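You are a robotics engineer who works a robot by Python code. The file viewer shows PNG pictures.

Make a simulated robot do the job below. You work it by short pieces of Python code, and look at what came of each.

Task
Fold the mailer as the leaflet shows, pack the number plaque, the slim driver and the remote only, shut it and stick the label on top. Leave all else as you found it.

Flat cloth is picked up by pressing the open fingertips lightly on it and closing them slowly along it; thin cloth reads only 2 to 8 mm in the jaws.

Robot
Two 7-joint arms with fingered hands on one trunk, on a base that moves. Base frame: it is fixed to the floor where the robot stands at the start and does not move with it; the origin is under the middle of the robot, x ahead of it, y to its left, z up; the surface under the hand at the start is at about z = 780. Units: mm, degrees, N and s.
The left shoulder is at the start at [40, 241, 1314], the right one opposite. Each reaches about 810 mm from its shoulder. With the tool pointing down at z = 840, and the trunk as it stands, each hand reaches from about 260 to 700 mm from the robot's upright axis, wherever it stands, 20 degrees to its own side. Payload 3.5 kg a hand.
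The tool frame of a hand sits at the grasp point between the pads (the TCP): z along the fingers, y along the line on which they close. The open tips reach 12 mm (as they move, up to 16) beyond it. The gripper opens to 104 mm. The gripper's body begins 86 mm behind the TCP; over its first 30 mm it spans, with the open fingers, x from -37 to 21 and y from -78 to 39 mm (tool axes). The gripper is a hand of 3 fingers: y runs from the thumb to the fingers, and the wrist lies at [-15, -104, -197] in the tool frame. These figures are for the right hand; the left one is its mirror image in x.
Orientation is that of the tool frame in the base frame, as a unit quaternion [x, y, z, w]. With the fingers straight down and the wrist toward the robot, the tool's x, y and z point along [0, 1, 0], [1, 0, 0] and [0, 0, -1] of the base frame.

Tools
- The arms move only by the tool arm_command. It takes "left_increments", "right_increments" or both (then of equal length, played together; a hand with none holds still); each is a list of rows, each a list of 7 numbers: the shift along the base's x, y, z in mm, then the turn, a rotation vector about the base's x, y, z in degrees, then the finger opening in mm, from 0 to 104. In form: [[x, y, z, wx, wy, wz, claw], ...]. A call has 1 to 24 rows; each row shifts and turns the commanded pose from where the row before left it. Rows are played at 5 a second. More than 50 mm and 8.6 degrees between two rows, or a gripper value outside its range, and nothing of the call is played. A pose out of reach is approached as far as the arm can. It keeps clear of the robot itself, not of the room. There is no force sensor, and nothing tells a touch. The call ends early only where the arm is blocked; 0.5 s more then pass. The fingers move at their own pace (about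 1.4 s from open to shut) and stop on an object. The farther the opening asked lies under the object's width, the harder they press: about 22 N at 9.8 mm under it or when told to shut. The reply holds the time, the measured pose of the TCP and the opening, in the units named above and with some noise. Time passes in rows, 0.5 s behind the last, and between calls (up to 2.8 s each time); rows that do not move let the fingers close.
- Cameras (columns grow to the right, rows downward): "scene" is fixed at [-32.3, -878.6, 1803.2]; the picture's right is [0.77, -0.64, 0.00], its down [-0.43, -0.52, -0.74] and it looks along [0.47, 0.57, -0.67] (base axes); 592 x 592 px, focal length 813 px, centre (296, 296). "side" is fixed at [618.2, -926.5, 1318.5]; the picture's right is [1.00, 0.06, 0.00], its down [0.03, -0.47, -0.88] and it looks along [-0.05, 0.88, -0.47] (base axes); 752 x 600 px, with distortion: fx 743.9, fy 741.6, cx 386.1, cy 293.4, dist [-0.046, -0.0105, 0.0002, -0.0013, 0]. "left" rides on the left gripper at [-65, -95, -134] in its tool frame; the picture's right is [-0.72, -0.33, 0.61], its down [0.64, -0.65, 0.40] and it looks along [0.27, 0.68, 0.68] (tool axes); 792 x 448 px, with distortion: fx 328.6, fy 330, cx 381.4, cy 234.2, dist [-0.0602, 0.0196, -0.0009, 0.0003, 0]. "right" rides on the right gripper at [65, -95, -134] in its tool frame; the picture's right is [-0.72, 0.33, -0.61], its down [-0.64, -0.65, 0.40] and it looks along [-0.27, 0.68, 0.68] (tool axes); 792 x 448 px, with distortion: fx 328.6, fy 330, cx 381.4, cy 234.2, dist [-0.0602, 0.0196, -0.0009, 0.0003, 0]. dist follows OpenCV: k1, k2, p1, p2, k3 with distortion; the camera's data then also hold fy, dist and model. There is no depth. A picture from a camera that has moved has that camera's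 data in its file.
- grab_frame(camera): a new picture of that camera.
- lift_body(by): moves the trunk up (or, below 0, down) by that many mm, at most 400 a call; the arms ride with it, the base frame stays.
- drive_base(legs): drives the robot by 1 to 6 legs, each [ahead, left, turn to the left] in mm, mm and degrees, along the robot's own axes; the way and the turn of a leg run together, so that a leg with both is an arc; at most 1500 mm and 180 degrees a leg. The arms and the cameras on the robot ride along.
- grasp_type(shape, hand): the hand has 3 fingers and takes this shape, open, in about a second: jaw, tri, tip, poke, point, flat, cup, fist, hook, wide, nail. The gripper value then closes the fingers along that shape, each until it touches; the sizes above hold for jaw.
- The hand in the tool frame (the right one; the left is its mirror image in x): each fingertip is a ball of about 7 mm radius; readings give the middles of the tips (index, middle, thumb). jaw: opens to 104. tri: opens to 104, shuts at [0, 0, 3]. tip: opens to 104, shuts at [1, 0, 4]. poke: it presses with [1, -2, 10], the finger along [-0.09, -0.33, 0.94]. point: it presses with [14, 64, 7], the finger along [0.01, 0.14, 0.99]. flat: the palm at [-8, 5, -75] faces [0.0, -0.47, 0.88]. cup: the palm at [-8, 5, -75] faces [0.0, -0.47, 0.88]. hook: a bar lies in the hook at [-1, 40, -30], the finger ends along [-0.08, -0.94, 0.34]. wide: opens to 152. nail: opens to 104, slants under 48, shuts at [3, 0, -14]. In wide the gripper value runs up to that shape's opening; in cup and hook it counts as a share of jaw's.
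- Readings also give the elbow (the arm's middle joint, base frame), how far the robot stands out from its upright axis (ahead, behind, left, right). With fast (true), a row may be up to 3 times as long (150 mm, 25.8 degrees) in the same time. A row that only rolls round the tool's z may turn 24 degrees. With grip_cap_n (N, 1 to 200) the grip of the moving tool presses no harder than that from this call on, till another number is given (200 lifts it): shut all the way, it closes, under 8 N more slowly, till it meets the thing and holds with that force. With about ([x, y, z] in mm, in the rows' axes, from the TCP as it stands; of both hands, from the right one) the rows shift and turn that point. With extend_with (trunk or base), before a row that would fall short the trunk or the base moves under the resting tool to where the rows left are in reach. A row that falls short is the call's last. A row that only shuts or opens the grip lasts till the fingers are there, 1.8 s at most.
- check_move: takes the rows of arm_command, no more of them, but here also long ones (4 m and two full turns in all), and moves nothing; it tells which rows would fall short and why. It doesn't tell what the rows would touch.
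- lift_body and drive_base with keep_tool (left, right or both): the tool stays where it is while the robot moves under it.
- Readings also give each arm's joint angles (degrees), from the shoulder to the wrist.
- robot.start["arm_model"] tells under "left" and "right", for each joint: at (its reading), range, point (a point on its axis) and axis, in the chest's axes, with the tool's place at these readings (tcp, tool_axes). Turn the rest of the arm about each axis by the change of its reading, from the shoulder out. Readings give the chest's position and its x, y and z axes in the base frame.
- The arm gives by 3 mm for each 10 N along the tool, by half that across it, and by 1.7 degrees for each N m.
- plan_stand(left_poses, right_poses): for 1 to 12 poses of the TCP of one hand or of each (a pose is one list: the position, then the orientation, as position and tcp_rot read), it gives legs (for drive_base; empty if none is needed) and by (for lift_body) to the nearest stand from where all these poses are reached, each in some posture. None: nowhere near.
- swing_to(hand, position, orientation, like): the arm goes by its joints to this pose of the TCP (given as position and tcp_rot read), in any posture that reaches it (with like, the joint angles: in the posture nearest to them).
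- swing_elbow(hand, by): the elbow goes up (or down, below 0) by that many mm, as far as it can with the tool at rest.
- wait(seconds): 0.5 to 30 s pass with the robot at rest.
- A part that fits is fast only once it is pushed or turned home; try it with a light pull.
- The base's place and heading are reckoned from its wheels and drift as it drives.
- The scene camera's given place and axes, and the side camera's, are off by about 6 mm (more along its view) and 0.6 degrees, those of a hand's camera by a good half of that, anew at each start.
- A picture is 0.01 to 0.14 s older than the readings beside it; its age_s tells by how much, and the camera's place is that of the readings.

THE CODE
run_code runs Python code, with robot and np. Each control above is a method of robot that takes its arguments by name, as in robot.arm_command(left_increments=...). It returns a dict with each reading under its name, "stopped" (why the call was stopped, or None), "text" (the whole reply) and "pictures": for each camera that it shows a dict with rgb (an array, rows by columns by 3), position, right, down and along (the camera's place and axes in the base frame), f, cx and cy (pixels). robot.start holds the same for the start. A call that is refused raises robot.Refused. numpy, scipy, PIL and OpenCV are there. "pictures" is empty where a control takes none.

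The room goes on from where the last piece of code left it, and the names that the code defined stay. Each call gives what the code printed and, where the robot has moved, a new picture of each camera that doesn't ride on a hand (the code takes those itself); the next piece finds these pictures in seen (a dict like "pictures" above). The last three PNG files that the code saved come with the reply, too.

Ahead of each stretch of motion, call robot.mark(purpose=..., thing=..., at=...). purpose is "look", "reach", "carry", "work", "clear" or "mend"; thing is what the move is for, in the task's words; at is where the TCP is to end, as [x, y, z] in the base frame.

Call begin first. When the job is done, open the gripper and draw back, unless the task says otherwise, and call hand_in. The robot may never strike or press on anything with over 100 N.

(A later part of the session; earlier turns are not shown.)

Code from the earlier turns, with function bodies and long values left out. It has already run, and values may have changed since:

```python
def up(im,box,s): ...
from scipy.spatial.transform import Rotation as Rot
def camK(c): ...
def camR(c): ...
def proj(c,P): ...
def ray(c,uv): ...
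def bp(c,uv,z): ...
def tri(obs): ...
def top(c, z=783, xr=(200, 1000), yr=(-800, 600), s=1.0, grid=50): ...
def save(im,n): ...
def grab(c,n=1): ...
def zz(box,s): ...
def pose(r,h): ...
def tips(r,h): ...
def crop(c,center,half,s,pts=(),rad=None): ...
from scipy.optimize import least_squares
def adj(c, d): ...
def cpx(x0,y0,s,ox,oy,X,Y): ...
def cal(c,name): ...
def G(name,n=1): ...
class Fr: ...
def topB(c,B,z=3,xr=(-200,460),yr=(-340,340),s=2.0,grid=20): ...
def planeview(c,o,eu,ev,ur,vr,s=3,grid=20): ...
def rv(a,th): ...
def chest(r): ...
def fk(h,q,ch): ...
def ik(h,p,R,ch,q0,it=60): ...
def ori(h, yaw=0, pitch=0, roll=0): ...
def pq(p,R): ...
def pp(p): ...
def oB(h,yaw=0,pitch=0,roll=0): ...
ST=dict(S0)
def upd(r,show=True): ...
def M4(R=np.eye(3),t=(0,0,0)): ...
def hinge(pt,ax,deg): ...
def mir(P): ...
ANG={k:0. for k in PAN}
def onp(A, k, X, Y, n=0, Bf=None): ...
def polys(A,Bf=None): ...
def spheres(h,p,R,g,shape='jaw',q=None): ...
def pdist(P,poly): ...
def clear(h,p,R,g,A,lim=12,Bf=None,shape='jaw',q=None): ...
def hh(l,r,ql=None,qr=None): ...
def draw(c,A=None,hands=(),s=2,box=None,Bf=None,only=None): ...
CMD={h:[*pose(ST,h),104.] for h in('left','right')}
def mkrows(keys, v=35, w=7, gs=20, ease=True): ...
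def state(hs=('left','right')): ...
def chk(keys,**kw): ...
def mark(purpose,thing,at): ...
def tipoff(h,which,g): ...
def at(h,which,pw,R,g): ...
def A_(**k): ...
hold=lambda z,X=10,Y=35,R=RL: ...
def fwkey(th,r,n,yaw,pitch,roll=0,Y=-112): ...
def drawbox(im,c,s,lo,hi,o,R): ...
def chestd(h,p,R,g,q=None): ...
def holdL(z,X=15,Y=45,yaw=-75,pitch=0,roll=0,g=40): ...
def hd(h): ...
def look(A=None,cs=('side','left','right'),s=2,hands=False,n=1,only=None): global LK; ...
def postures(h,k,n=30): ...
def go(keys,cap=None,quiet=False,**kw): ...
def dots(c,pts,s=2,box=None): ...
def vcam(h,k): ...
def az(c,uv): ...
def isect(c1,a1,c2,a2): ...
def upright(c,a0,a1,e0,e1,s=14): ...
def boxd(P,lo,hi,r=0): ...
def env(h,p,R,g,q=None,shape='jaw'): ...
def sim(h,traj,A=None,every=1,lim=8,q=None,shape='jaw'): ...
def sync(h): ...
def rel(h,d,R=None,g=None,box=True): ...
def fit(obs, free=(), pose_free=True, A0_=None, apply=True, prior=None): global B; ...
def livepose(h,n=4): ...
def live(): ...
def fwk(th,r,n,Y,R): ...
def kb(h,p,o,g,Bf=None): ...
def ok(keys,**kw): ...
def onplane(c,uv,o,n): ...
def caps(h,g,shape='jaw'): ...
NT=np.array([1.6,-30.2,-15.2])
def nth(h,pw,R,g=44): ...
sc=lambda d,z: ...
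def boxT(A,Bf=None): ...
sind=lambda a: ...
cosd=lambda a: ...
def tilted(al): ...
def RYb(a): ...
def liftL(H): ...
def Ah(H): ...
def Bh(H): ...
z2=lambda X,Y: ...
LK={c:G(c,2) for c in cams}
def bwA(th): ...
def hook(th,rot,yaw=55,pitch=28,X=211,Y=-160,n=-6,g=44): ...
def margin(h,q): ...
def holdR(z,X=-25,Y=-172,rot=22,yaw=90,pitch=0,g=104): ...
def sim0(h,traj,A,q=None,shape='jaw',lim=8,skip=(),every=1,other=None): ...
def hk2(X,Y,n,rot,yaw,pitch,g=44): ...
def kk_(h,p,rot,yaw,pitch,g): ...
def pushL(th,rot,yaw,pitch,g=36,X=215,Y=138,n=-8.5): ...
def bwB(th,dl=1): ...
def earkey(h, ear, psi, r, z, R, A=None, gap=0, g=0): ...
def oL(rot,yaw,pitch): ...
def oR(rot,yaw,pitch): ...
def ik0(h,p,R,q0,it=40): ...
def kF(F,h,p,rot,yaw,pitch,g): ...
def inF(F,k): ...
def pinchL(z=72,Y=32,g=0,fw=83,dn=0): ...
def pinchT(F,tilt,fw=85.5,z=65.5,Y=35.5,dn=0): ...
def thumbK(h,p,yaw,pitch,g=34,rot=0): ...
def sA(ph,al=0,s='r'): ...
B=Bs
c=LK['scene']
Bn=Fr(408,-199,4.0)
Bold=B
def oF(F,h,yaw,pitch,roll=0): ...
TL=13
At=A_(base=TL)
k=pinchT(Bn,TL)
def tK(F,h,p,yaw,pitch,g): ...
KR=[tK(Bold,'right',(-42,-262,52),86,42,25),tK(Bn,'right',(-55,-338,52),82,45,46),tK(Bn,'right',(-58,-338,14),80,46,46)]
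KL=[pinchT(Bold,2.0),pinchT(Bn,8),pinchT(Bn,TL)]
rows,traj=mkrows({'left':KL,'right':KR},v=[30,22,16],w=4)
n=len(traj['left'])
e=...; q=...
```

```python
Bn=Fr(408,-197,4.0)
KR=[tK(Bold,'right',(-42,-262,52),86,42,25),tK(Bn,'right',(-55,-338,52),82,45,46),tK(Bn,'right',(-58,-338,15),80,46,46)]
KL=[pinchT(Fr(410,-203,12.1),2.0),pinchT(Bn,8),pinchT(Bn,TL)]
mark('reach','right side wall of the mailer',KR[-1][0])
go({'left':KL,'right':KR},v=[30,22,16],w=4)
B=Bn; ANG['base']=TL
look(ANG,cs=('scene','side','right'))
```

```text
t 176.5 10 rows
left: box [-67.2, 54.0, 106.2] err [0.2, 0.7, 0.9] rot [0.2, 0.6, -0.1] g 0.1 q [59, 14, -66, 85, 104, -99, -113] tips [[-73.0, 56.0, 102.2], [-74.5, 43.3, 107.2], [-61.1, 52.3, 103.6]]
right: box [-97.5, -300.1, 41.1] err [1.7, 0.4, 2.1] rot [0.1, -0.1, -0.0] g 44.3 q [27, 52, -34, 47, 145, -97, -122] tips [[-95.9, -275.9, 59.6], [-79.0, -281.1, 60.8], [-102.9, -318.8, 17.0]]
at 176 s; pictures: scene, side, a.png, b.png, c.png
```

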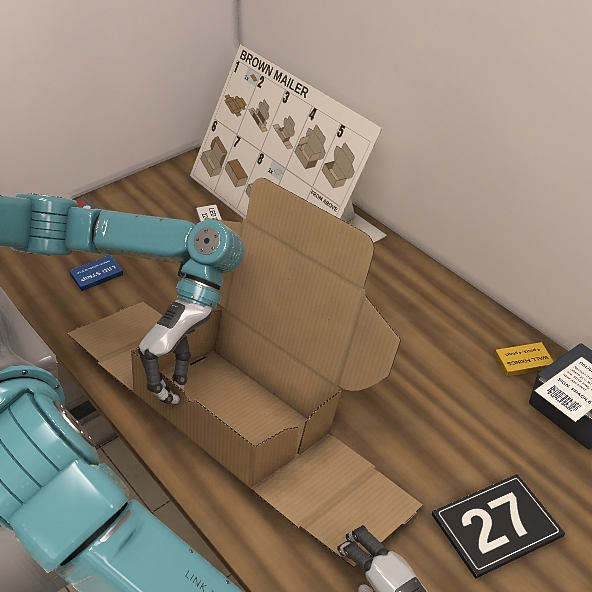

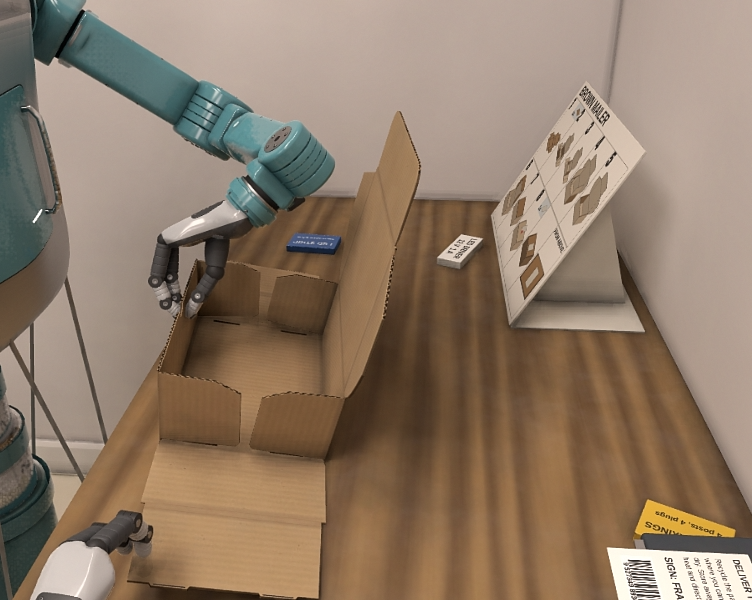

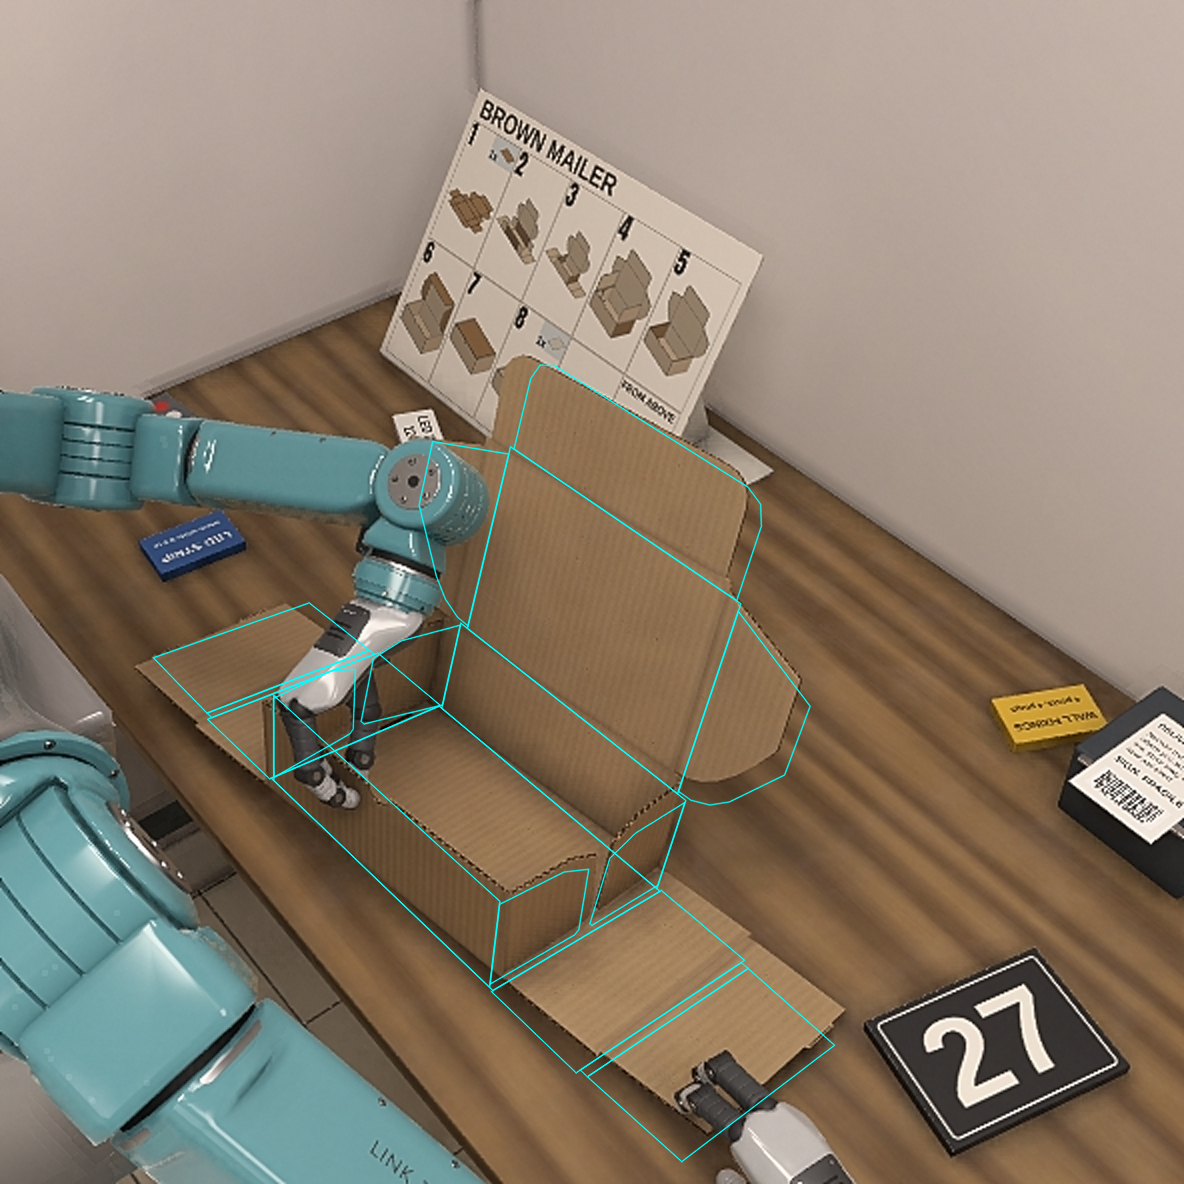

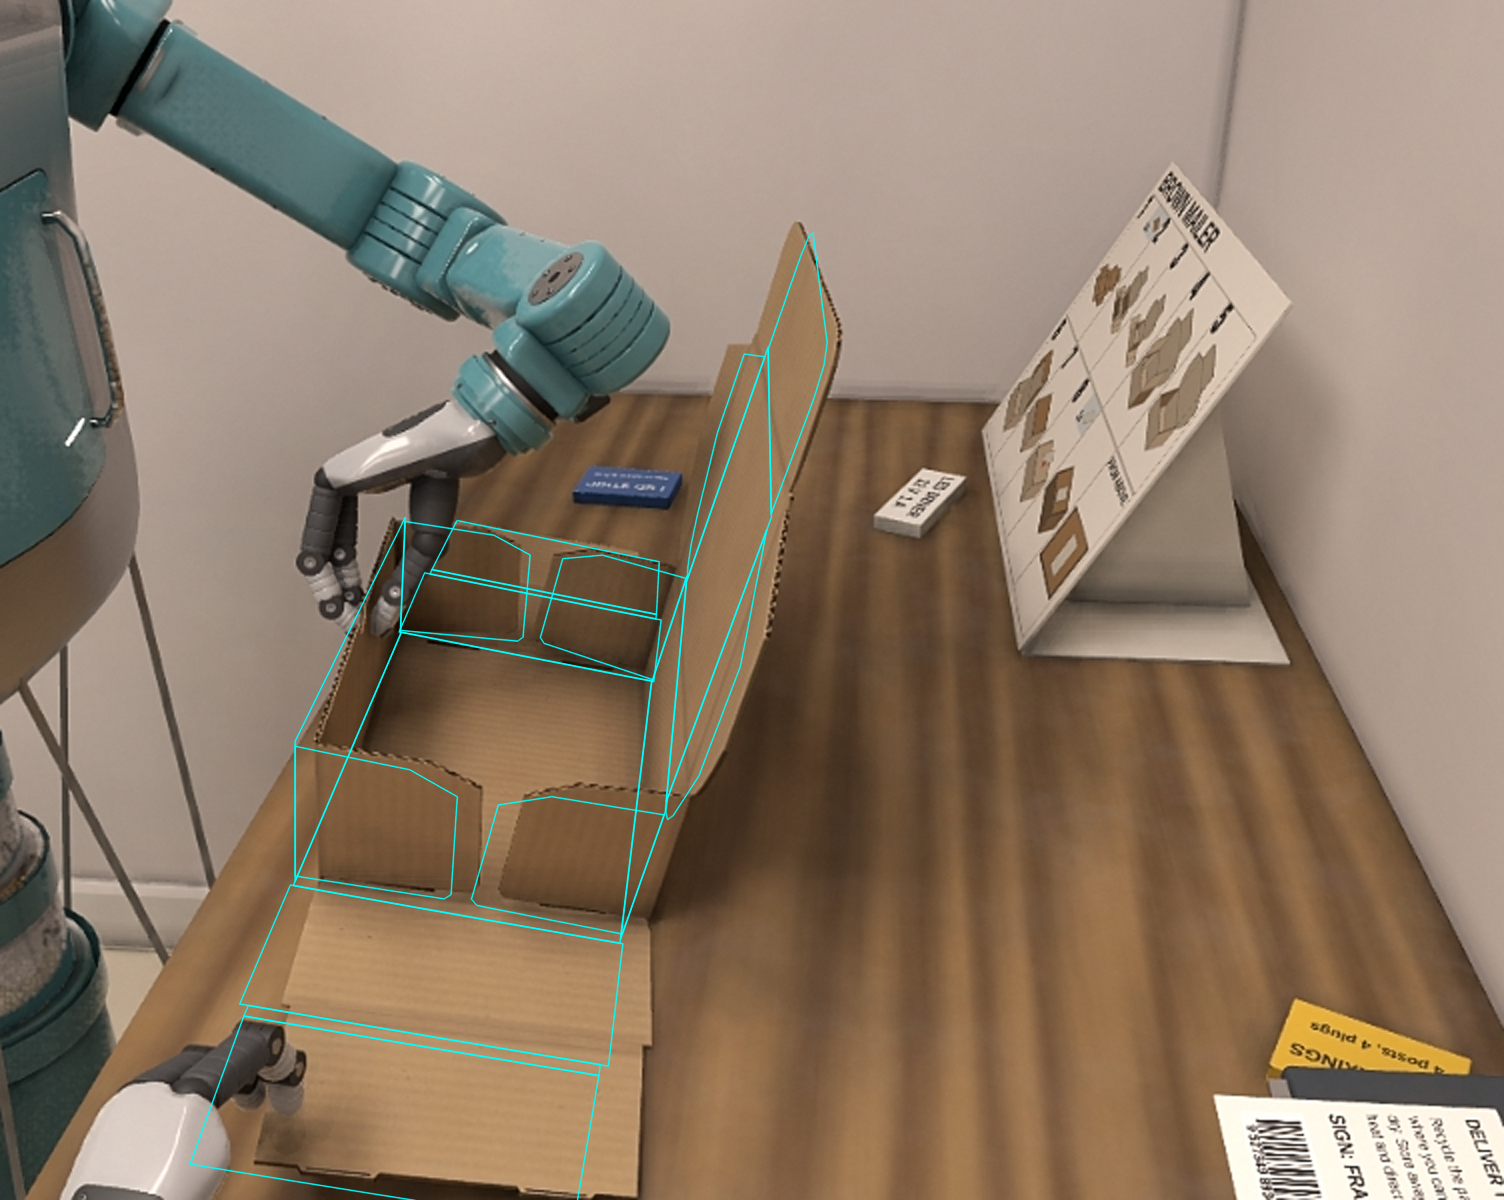

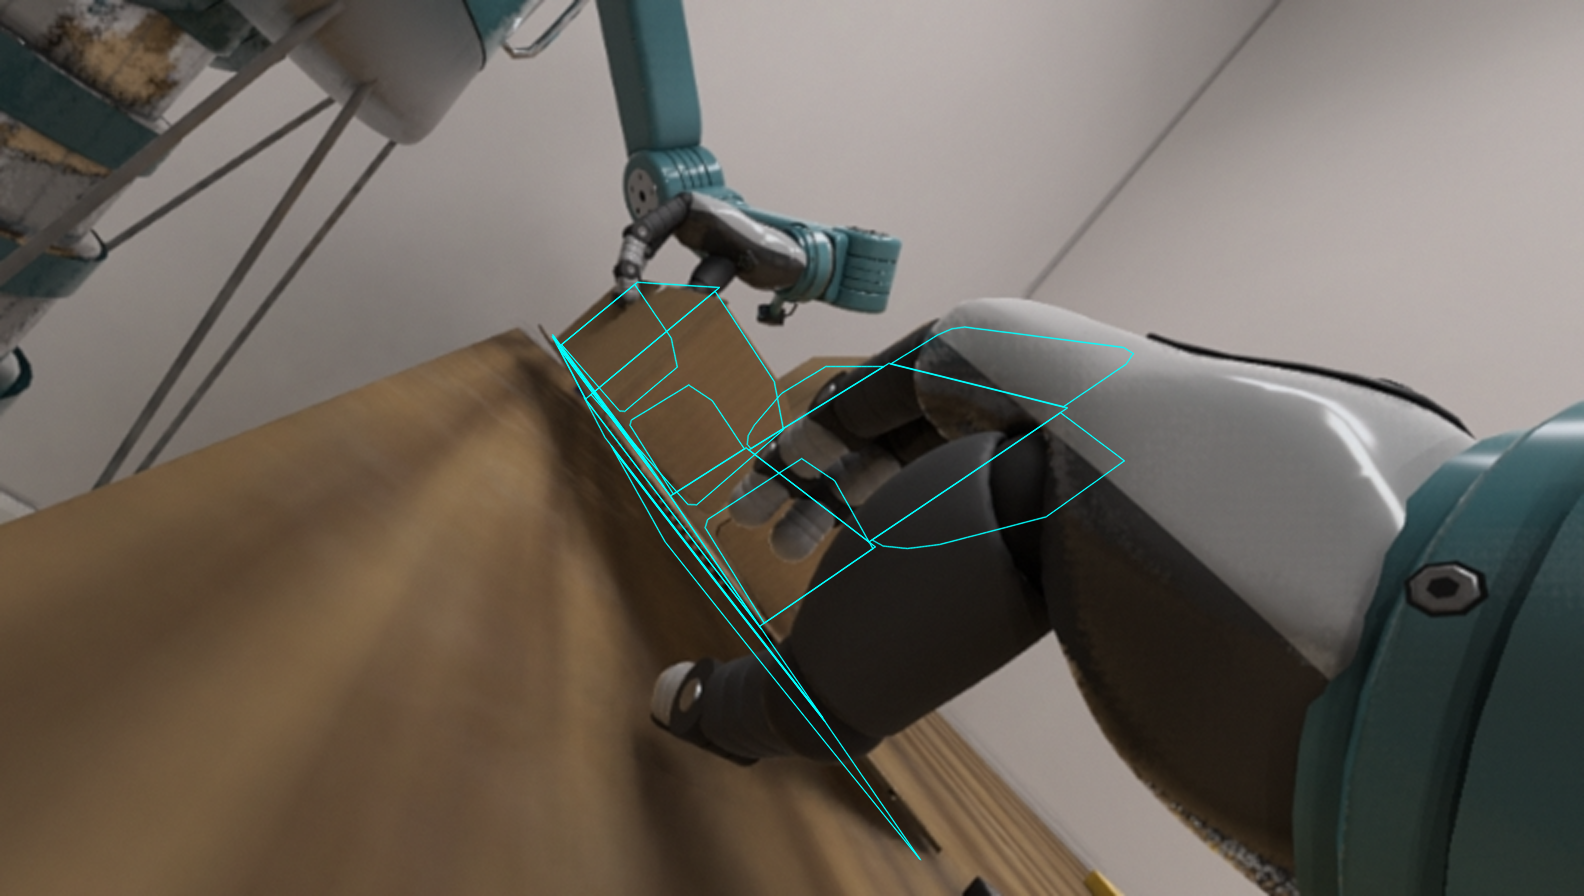

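```python
obs=[('scene','ir',81,-314.5,1.5,z2(846,1013)),('scene','sr',88,-221.5,1.5,z2(750,933)),('scene','il',-81,314.5,1.5,z2(135,665)),('scene','il',81,314.5,1.5,z2(288,604)),('scene','fw',-175.5,-130.5,0,z2(510,891)),
('side','ir',-81,-314.5,1.5,z2(256,1161)),('side','ir',81,-314.5,1.5,z2(641,1194)),('side','sr',88,-221.5,1.5,z2(652,1045)),('side','sr',-88,-221.5,1.5,z2(283,1005)),('side','fw',-175.5,-130.5,0,z2(316,742)),('side','bw',174.5,-130.5,0,z2(690,797)),('side','fw',-175.5,130.5,0,z2(393,520))]
fit(obs,free=['base','fw','bw'])
for c,f in zip(('scene','side','right'),'abc'): save(draw(LK[c],ANG,[],2),f+'.png')
state()
```

```text
pose [412.9, -190.8, 8.0] {'base': 12.4, 'fw': 83.6, 'bw': 86.1} res [1.5, 0.5, 1.2, 0.6, 0.7, 0.7, 2.6, 0.5, 0.9, 0.2, 1.3, 0.9]
left: box [-75.6, 35.6, 106.2] err [0.2, 0.7, 0.9] rot [0.2, 0.6, -0.1] g 0.1 q [59, 14, -66, 85, 104, -99, -113] tips [[-81.5, 37.2, 102.2], [-82.2, 24.5, 107.2], [-69.4, 34.3, 103.6]]
right: box [-80.7, -319.7, 41.1] err [1.7, 0.4, 2.1] rot [0.1, -0.1, -0.0] g 44.3 q [27, 52, -34, 47, 145, -97, -122] tips [[-80.8, -295.5, 59.6], [-63.6, -299.4, 60.8], [-84.8, -338.8, 17.0]]
at 176 s; pictures: a.png, b.png, c.png
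```

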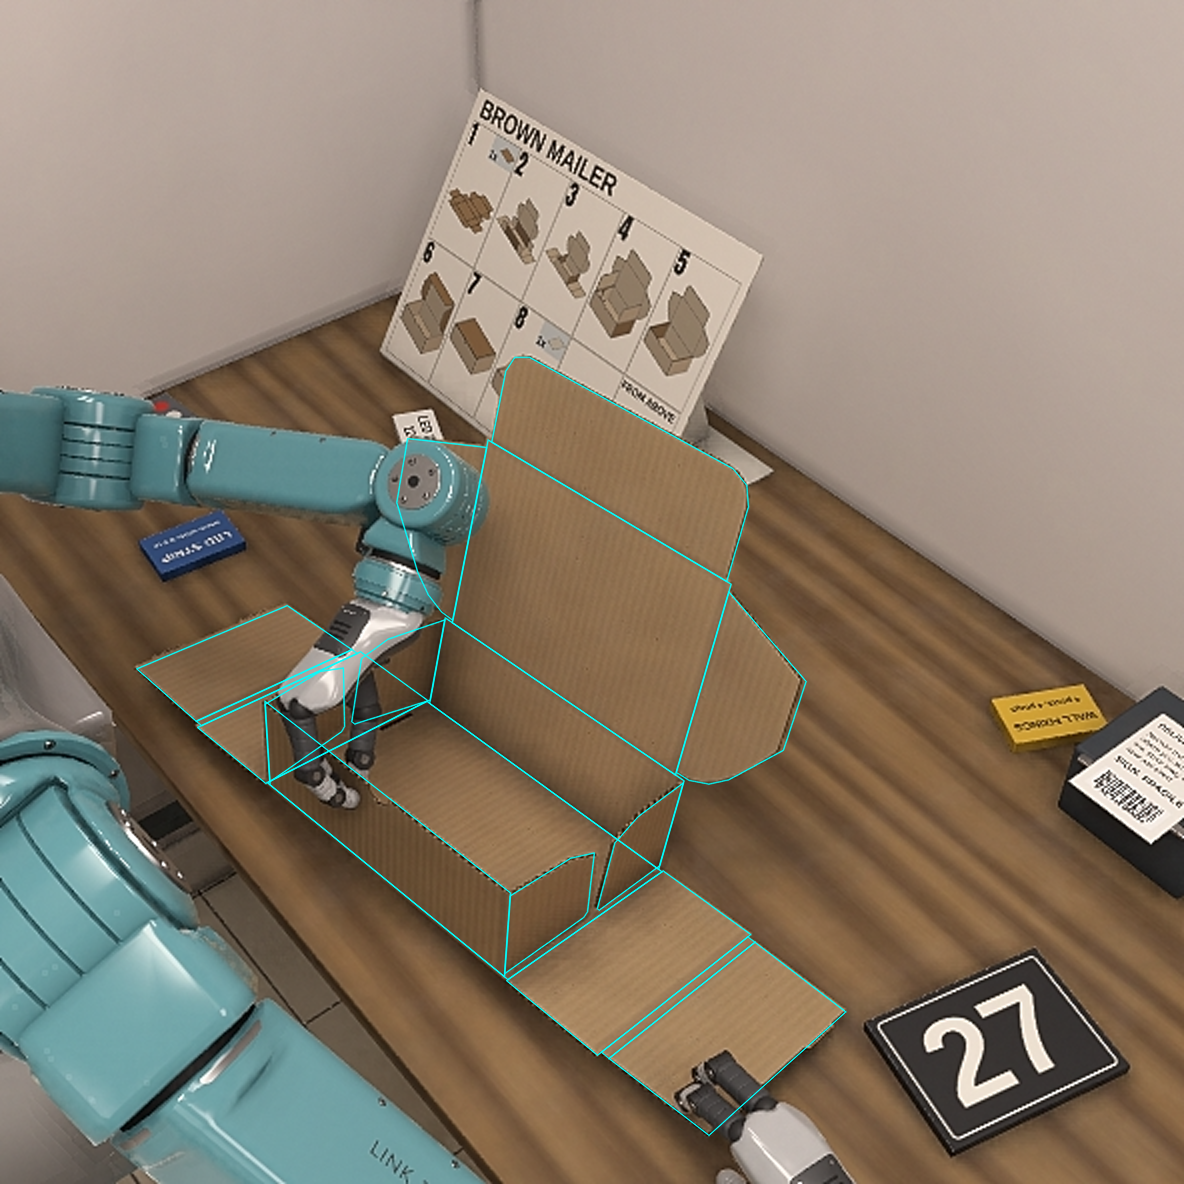

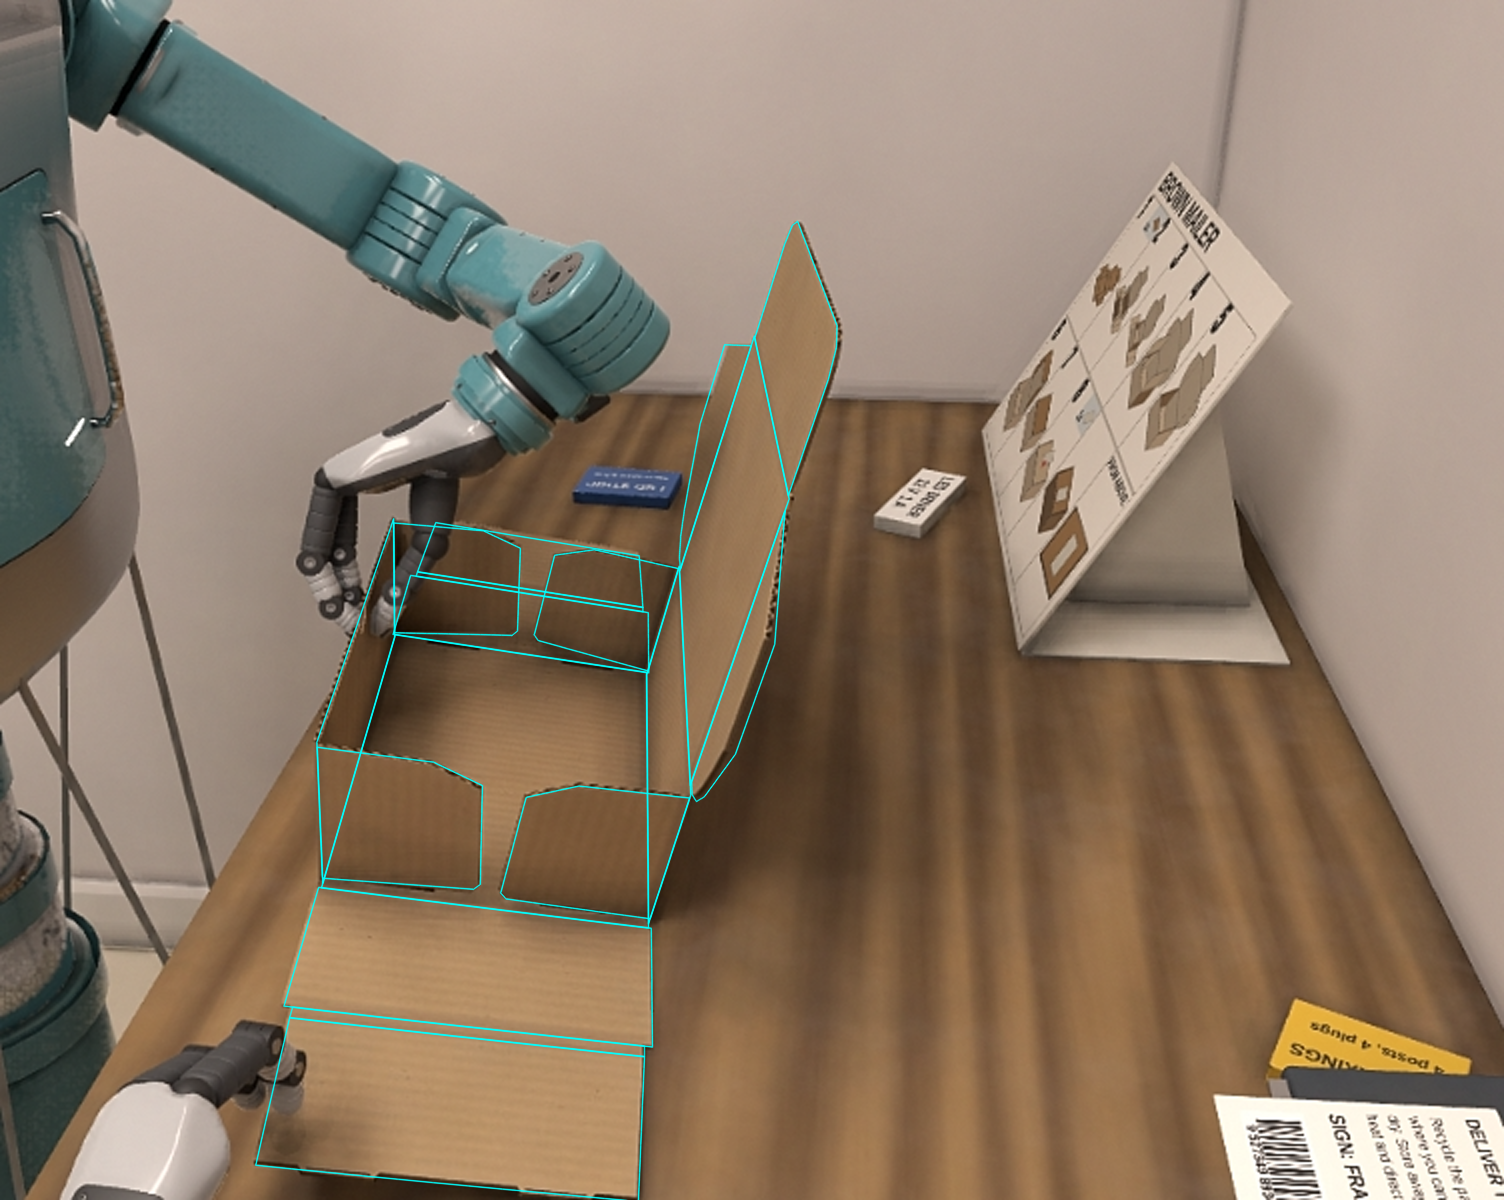

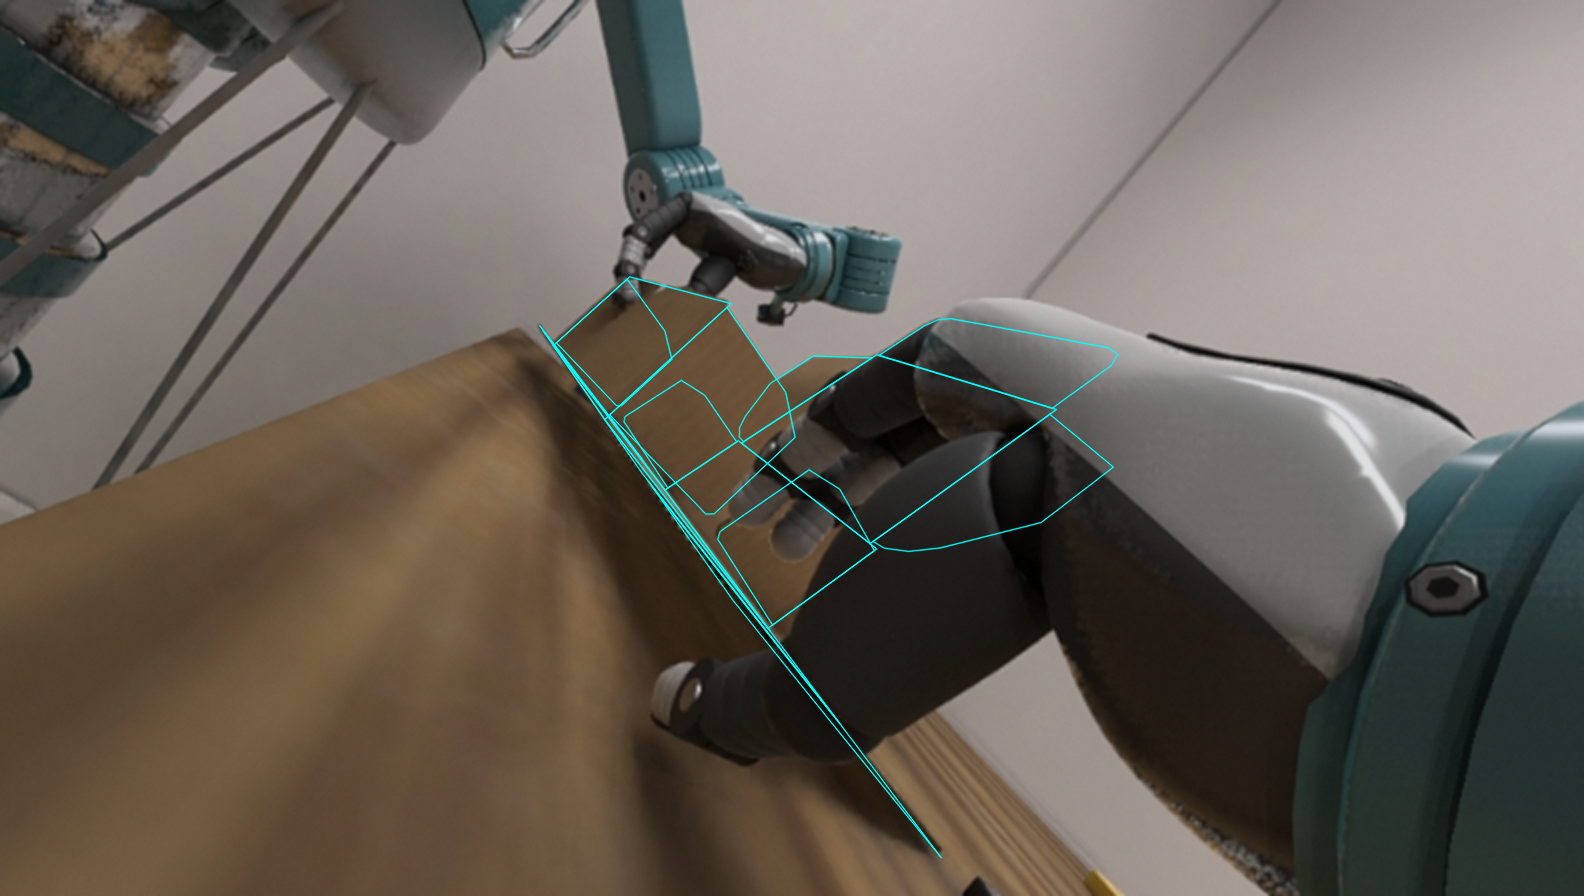

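```python
def sK(h,ph,al,yaw,pitch,Y=294,X=-55,g=46,n=-10.5,which='thumb',A0=None):
    s='r' if h=='right' else 'l'; m=-1 if s=='r' else 1
    a=A_(**{'base':0,'s'+s:ph,'p'+s:al/2,'i'+s:al/2}); a.update(A0 or {})
    return at(h,which,onp(a,'i'+s,X,m*Y,n),oB(h,-m*yaw,pitch,0),g),a
def pinchY(F,tilt,dyaw=0,**k):
    p,R,g=pinchT(F,tilt,**k); return (p,rv(np.array([0,0,1.]),np.radians(dyaw))@R,g)
k1=tK(B,'right',(-60,-307,12.5),76,46,46)
print(clear('right',*k1,ANG,lim=8))
LF=[(14,2,76,46,302),(30,8,76,42,296),(46,12,77,37,293),(62,16,78,32,292),(78,22,80,27,290),(89,38,82,22,288),(90,62,84,18,287)]
KR2=[k1]+[sK('right',a,b,c,d,Y=e,X=-56)[0] for a,b,c,d,e in LF]
AA=[ANG]+[sK('right',a,b,c,d,Y=e,X=-56)[1] for a,b,c,d,e in LF]
Lp=pinchY(B,0,-2,fw=86.5,dn=9)
print(pp(B.l(Lp[0])))
sim0('right',KR2,AA,other=[CMD['left']]+[Lp]*7)
```

```text
{'ir:thumb': -0.3, 'table:thumb': 4.4}
[-91.0, 35.5, 57.8]
1 [-55, -288, 36] [28, 49, -35, 51, 144, -92, -119] 0 elb [163, -625, 1024] {} {'ir:thumb': -0.3, 'table:thumb': 4.4} 
2 [-51, -280, 59] [25, 52, -34, 59, 146, -88, -115] 0 elb [152, -636, 1032] {'stub': (40, 'elbow')} {'ir:thumb': -6.9} 
3 [-51, -255, 105] [21, 61, -32, 80, 147, -75, -107] 0 elb [130, -664, 1063] {} {'ir:thumb': -3.6} 
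4 [-51, -220, 140] [22, 66, -33, 95, 143, -65, -97] 0 elb [127, -678, 1087] {} {'ir:thumb': 0.6} 
5 [-51, -177, 164] [28, 68, -37, 107, 135, -56, -84] 0 elb [136, -680, 1098] {} {'ir:thumb': 0.6} 
6 [-51, -126, 173] [37, 64, -44, 115, 121, -52, -67] 0 elb [161, -670, 1092] {} {'ir:thumb': 0.7} 
7 [-52, -79, 164] [44, 57, -51, 119, 107, -51, -53] 0 elb [193, -648, 1077] {} {'ir:thumb': 0.8} 
8 [-53, -55, 144] [47, 52, -56, 118, 98, -53, -47] 0 elb [212, -630, 1066] {} {'ir:thumb': 0.9}
at 176 s; pictures: none, as the robot has not moved
```

```python
LF=[(5,0,76,46,309),(16,2,76,46,307),(30,8,76,42,300),(46,12,77,37,294),(62,16,78,32,292),(78,22,80,27,290),(89,38,82,22,288),(90,55,84,19,287)]
KR2=[tK(B,'right',(-60,-307,12.5),76,46,46),tK(B,'right',(-58,-307,19),76,46,46)]+[sK('right',a,b,c,d,Y=e,X=-56)[0] for a,b,c,d,e in LF[1:]]
Lp=pinchY(B,0,-2,fw=86.5,dn=9)
KL2=[tuple(CMD['left']),pinchY(B,3,-2.5,fw=85.5),Lp]+[Lp]*6
print([pp(B.l(k[0])) for k in KR2])
vv=[14,16,18,24,28,28,28,26,22]
if ok({'left':KL2,'right':KR2},v=vv,w=4):
    mark('work','right side wall of the mailer',KR2[-1][0])
    go({'left':KL2,'right':KR2},v=vv,w=4)
    ANG.update(base=0,fw=86.5,sr=90,pr=27,ir=27)
    look(ANG,cs=('scene','side','right'))
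```

```text
[[-55.3, -288.2, 36.5], [-53.3, -288.2, 43.0], [-51.3, -283.9, 65.9], [-50.9, -258.0, 107.5], [-50.9, -220.4, 140.6], [-50.9, -176.9, 163.8], [-51.5, -126.3, 172.8], [-52.2, -78.8, 163.5], [-53.1, -60.9, 149.9]]
t 180.7 18 rows
left: box [-91.8, 35.2, 66.1] err [-0.7, -0.4, 8.3] rot [-0.5, 1.0, 0.1] g 0.1 q [55, 20, -70, 98, 90, -88, -109] tips [[-97.7, 40.4, 59.7], [-98.6, 23.4, 66.0], [-86.2, 32.8, 65.3]]
right: box [-54.2, -59.3, 150.9] err [-1.4, 1.5, 1.0] rot [-0.1, 0.0, -0.0] g 45.8 q [44, 51, -51, 118, 99, -56, -48] tips [[-57.1, -29.5, 156.6], [-39.4, -30.5, 157.5], [-57.3, -88.6, 137.7]]
at 181 s; pictures: scene, side, a.png, b.png, c.png
```

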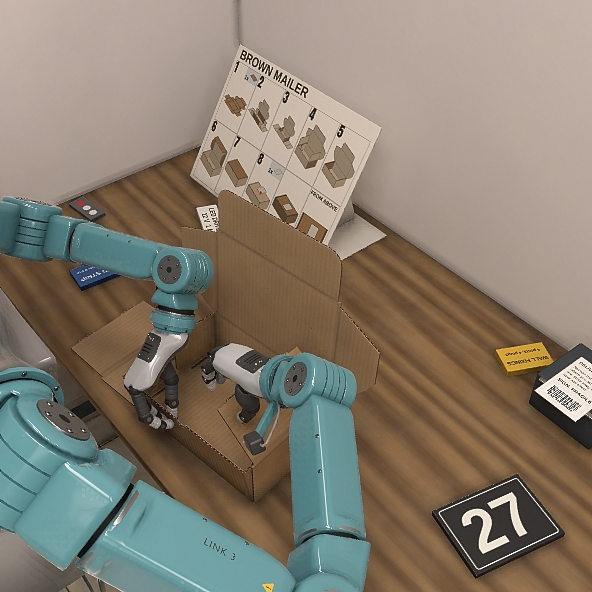

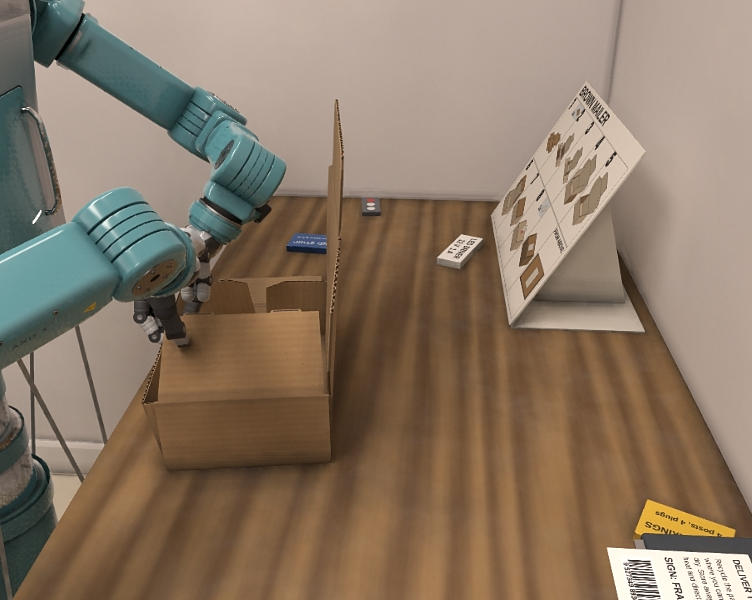

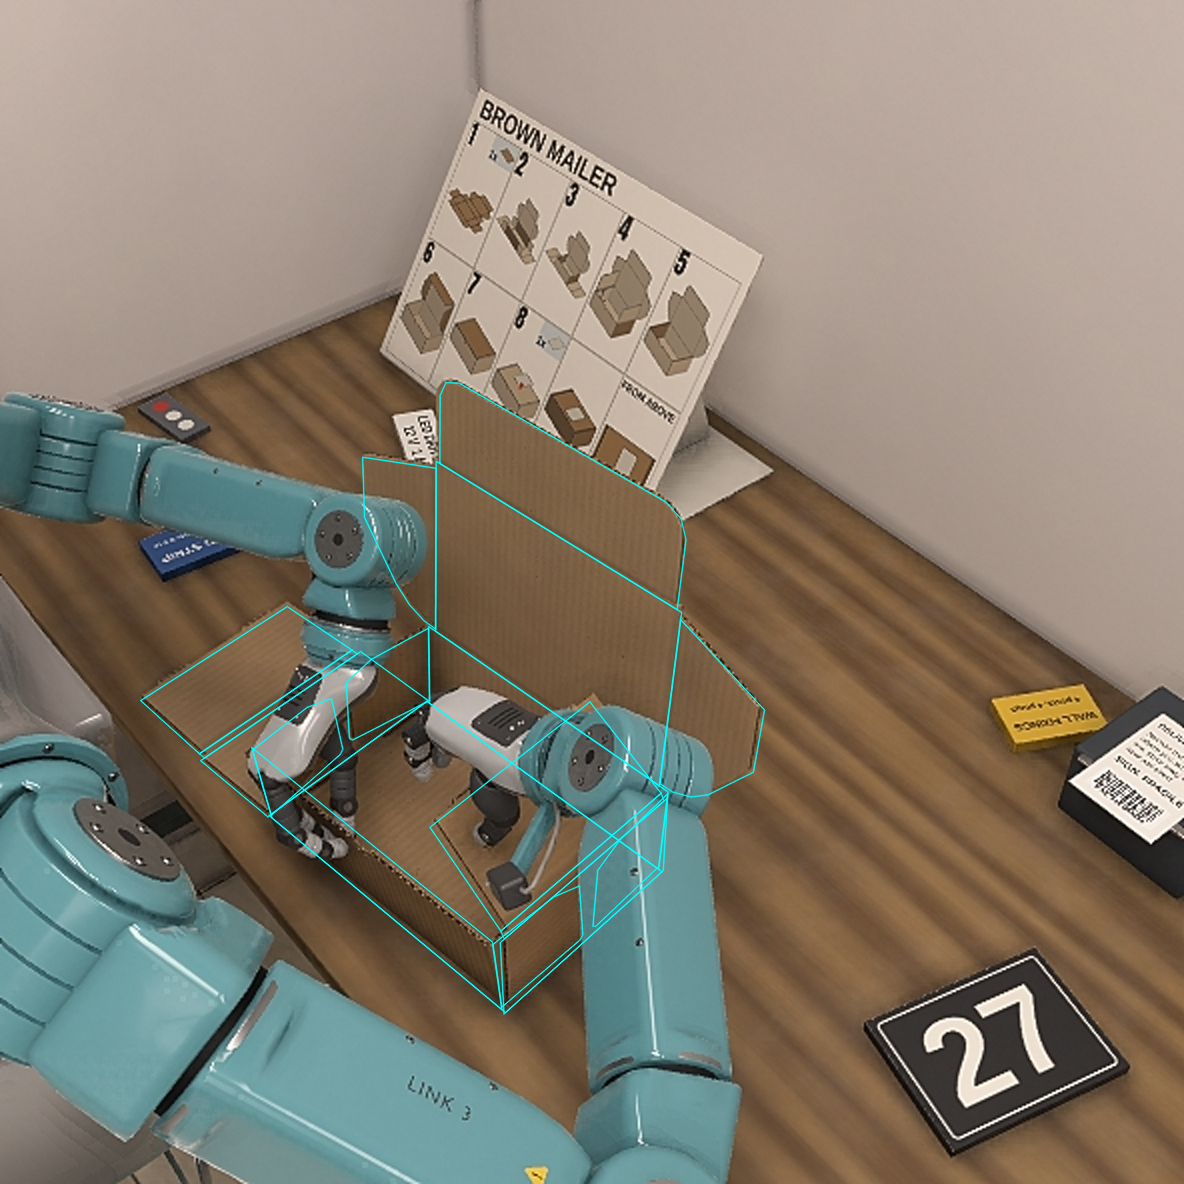

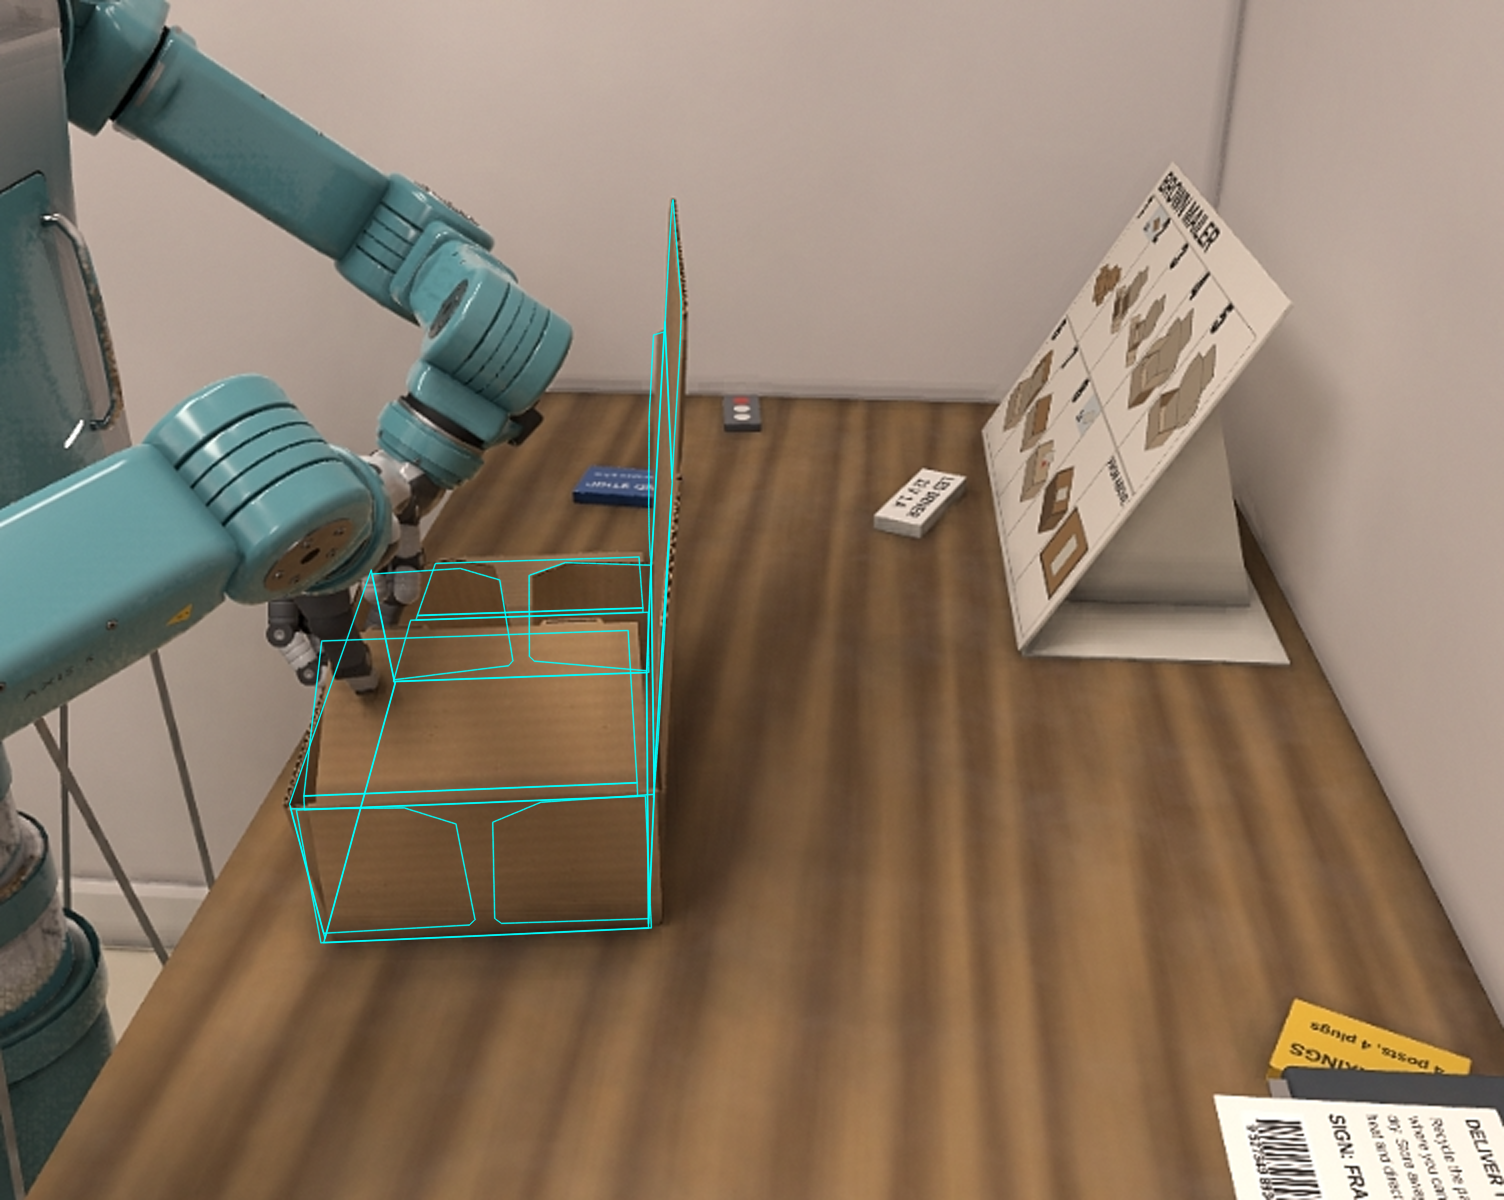

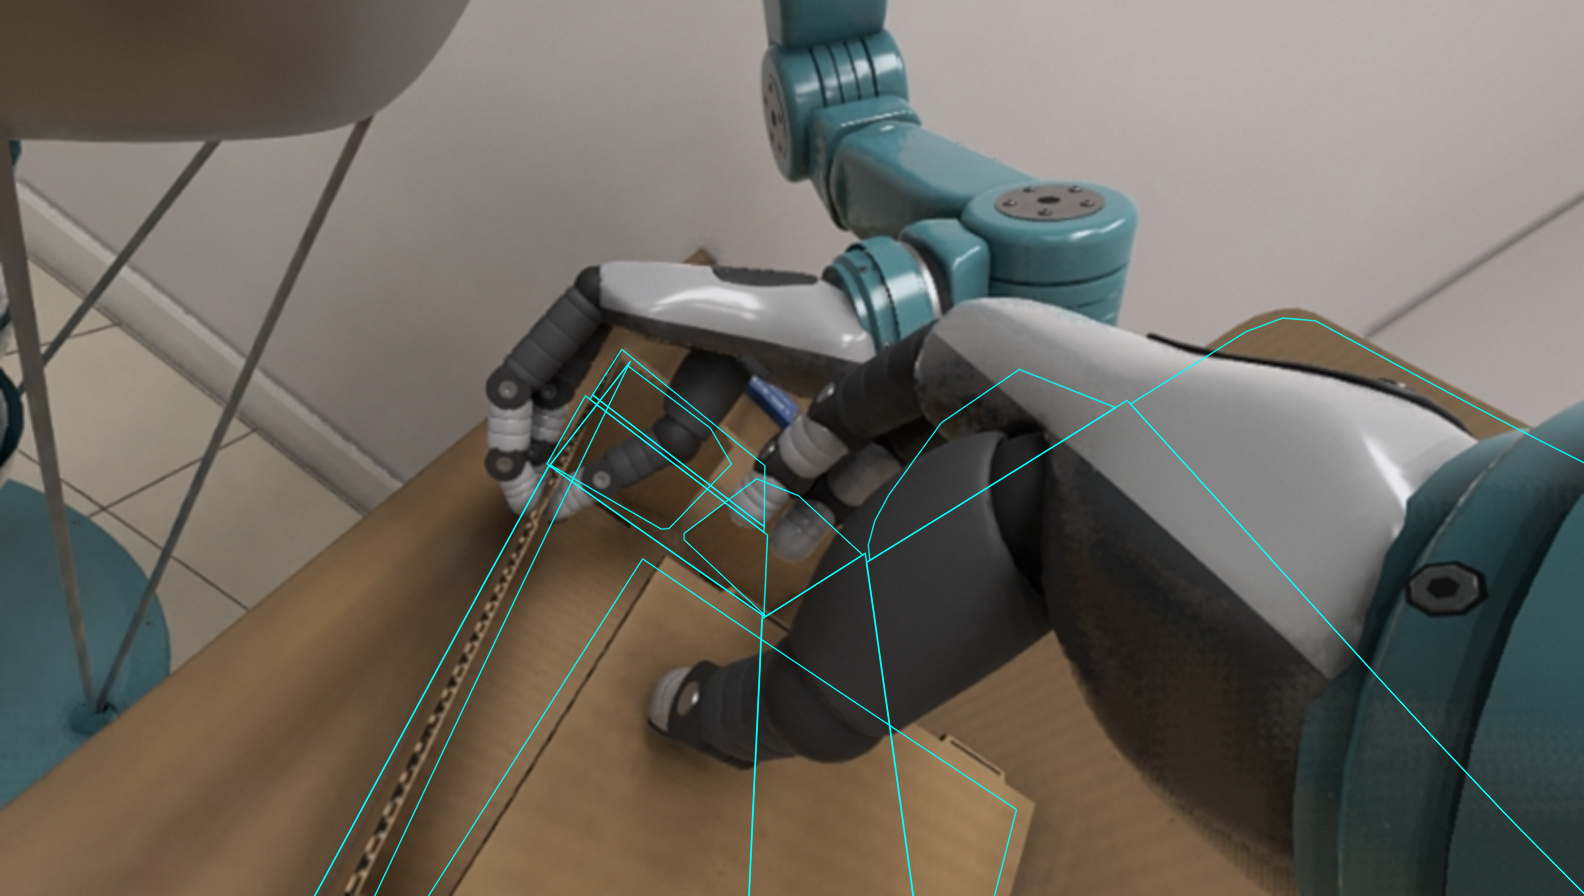

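```python
obs=[('side','sr',-88,-135,-1.5,z2(333,938)),('side','sr',88,-135,-1.5,z2(662,921)),('side','sr',-88,-221.5,-1.5,z2(307,803)),('side','sr',88,-221.5,-1.5,z2(660,791)),('side','ir',81,-314.5,-1.5,z2(638,622)),('side','fw',-175.5,-130.5,0,z2(287,805)),
('scene','il',-81,314.5,1.5,z2(143,697)),('scene','il',81,314.5,1.5,z2(290,602)),('scene','ir',81,-314.5,-1.5,z2(594,695)),('scene','ir',-81,-314.5,-1.5,z2(436,826)),('right','ir',-81,-314.5,-1.5,z2(665,557)),('right','ir',81,-314.5,-1.5,z2(1036,803)),('side','tuck',425,98,0,z2(674,198))]
fit(obs,free=['fw','bw','sr','ir'])
for c,f in zip(('side','right'),'ab'): save(draw(LK[c],ANG,[],2),f+'.png')
save(up(LK['side']['rgb'],(120,290,360,490),5),'c.png')
state()
```

```text
pose [417.7, -187.9, 8.3] {'fw': 81.7, 'bw': 86.7, 'sr': 91.6, 'ir': 22.9} res [1.3, 1.5, 1.7, 1.9, 0.4, 1.0, 0.8, 1.1, 1.5, 4.3, 2.5, 1.7, 0.2]
left: box [-96.7, 33.5, 66.1] err [-0.7, -0.4, 8.3] rot [-0.5, 1.0, 0.1] g 0.1 q [55, 20, -70, 98, 90, -88, -109] tips [[-102.7, 38.8, 59.7], [-103.7, 21.7, 66.0], [-91.2, 31.1, 65.3]]
right: box [-59.7, -61.1, 150.9] err [-1.4, 1.5, 1.0] rot [-0.1, 0.0, -0.0] g 45.8 q [44, 51, -51, 118, 99, -56, -48] tips [[-62.4, -31.3, 156.6], [-44.7, -32.4, 157.5], [-62.9, -90.5, 137.7]]
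at 181 s; pictures: a.png, b.png, c.png
```

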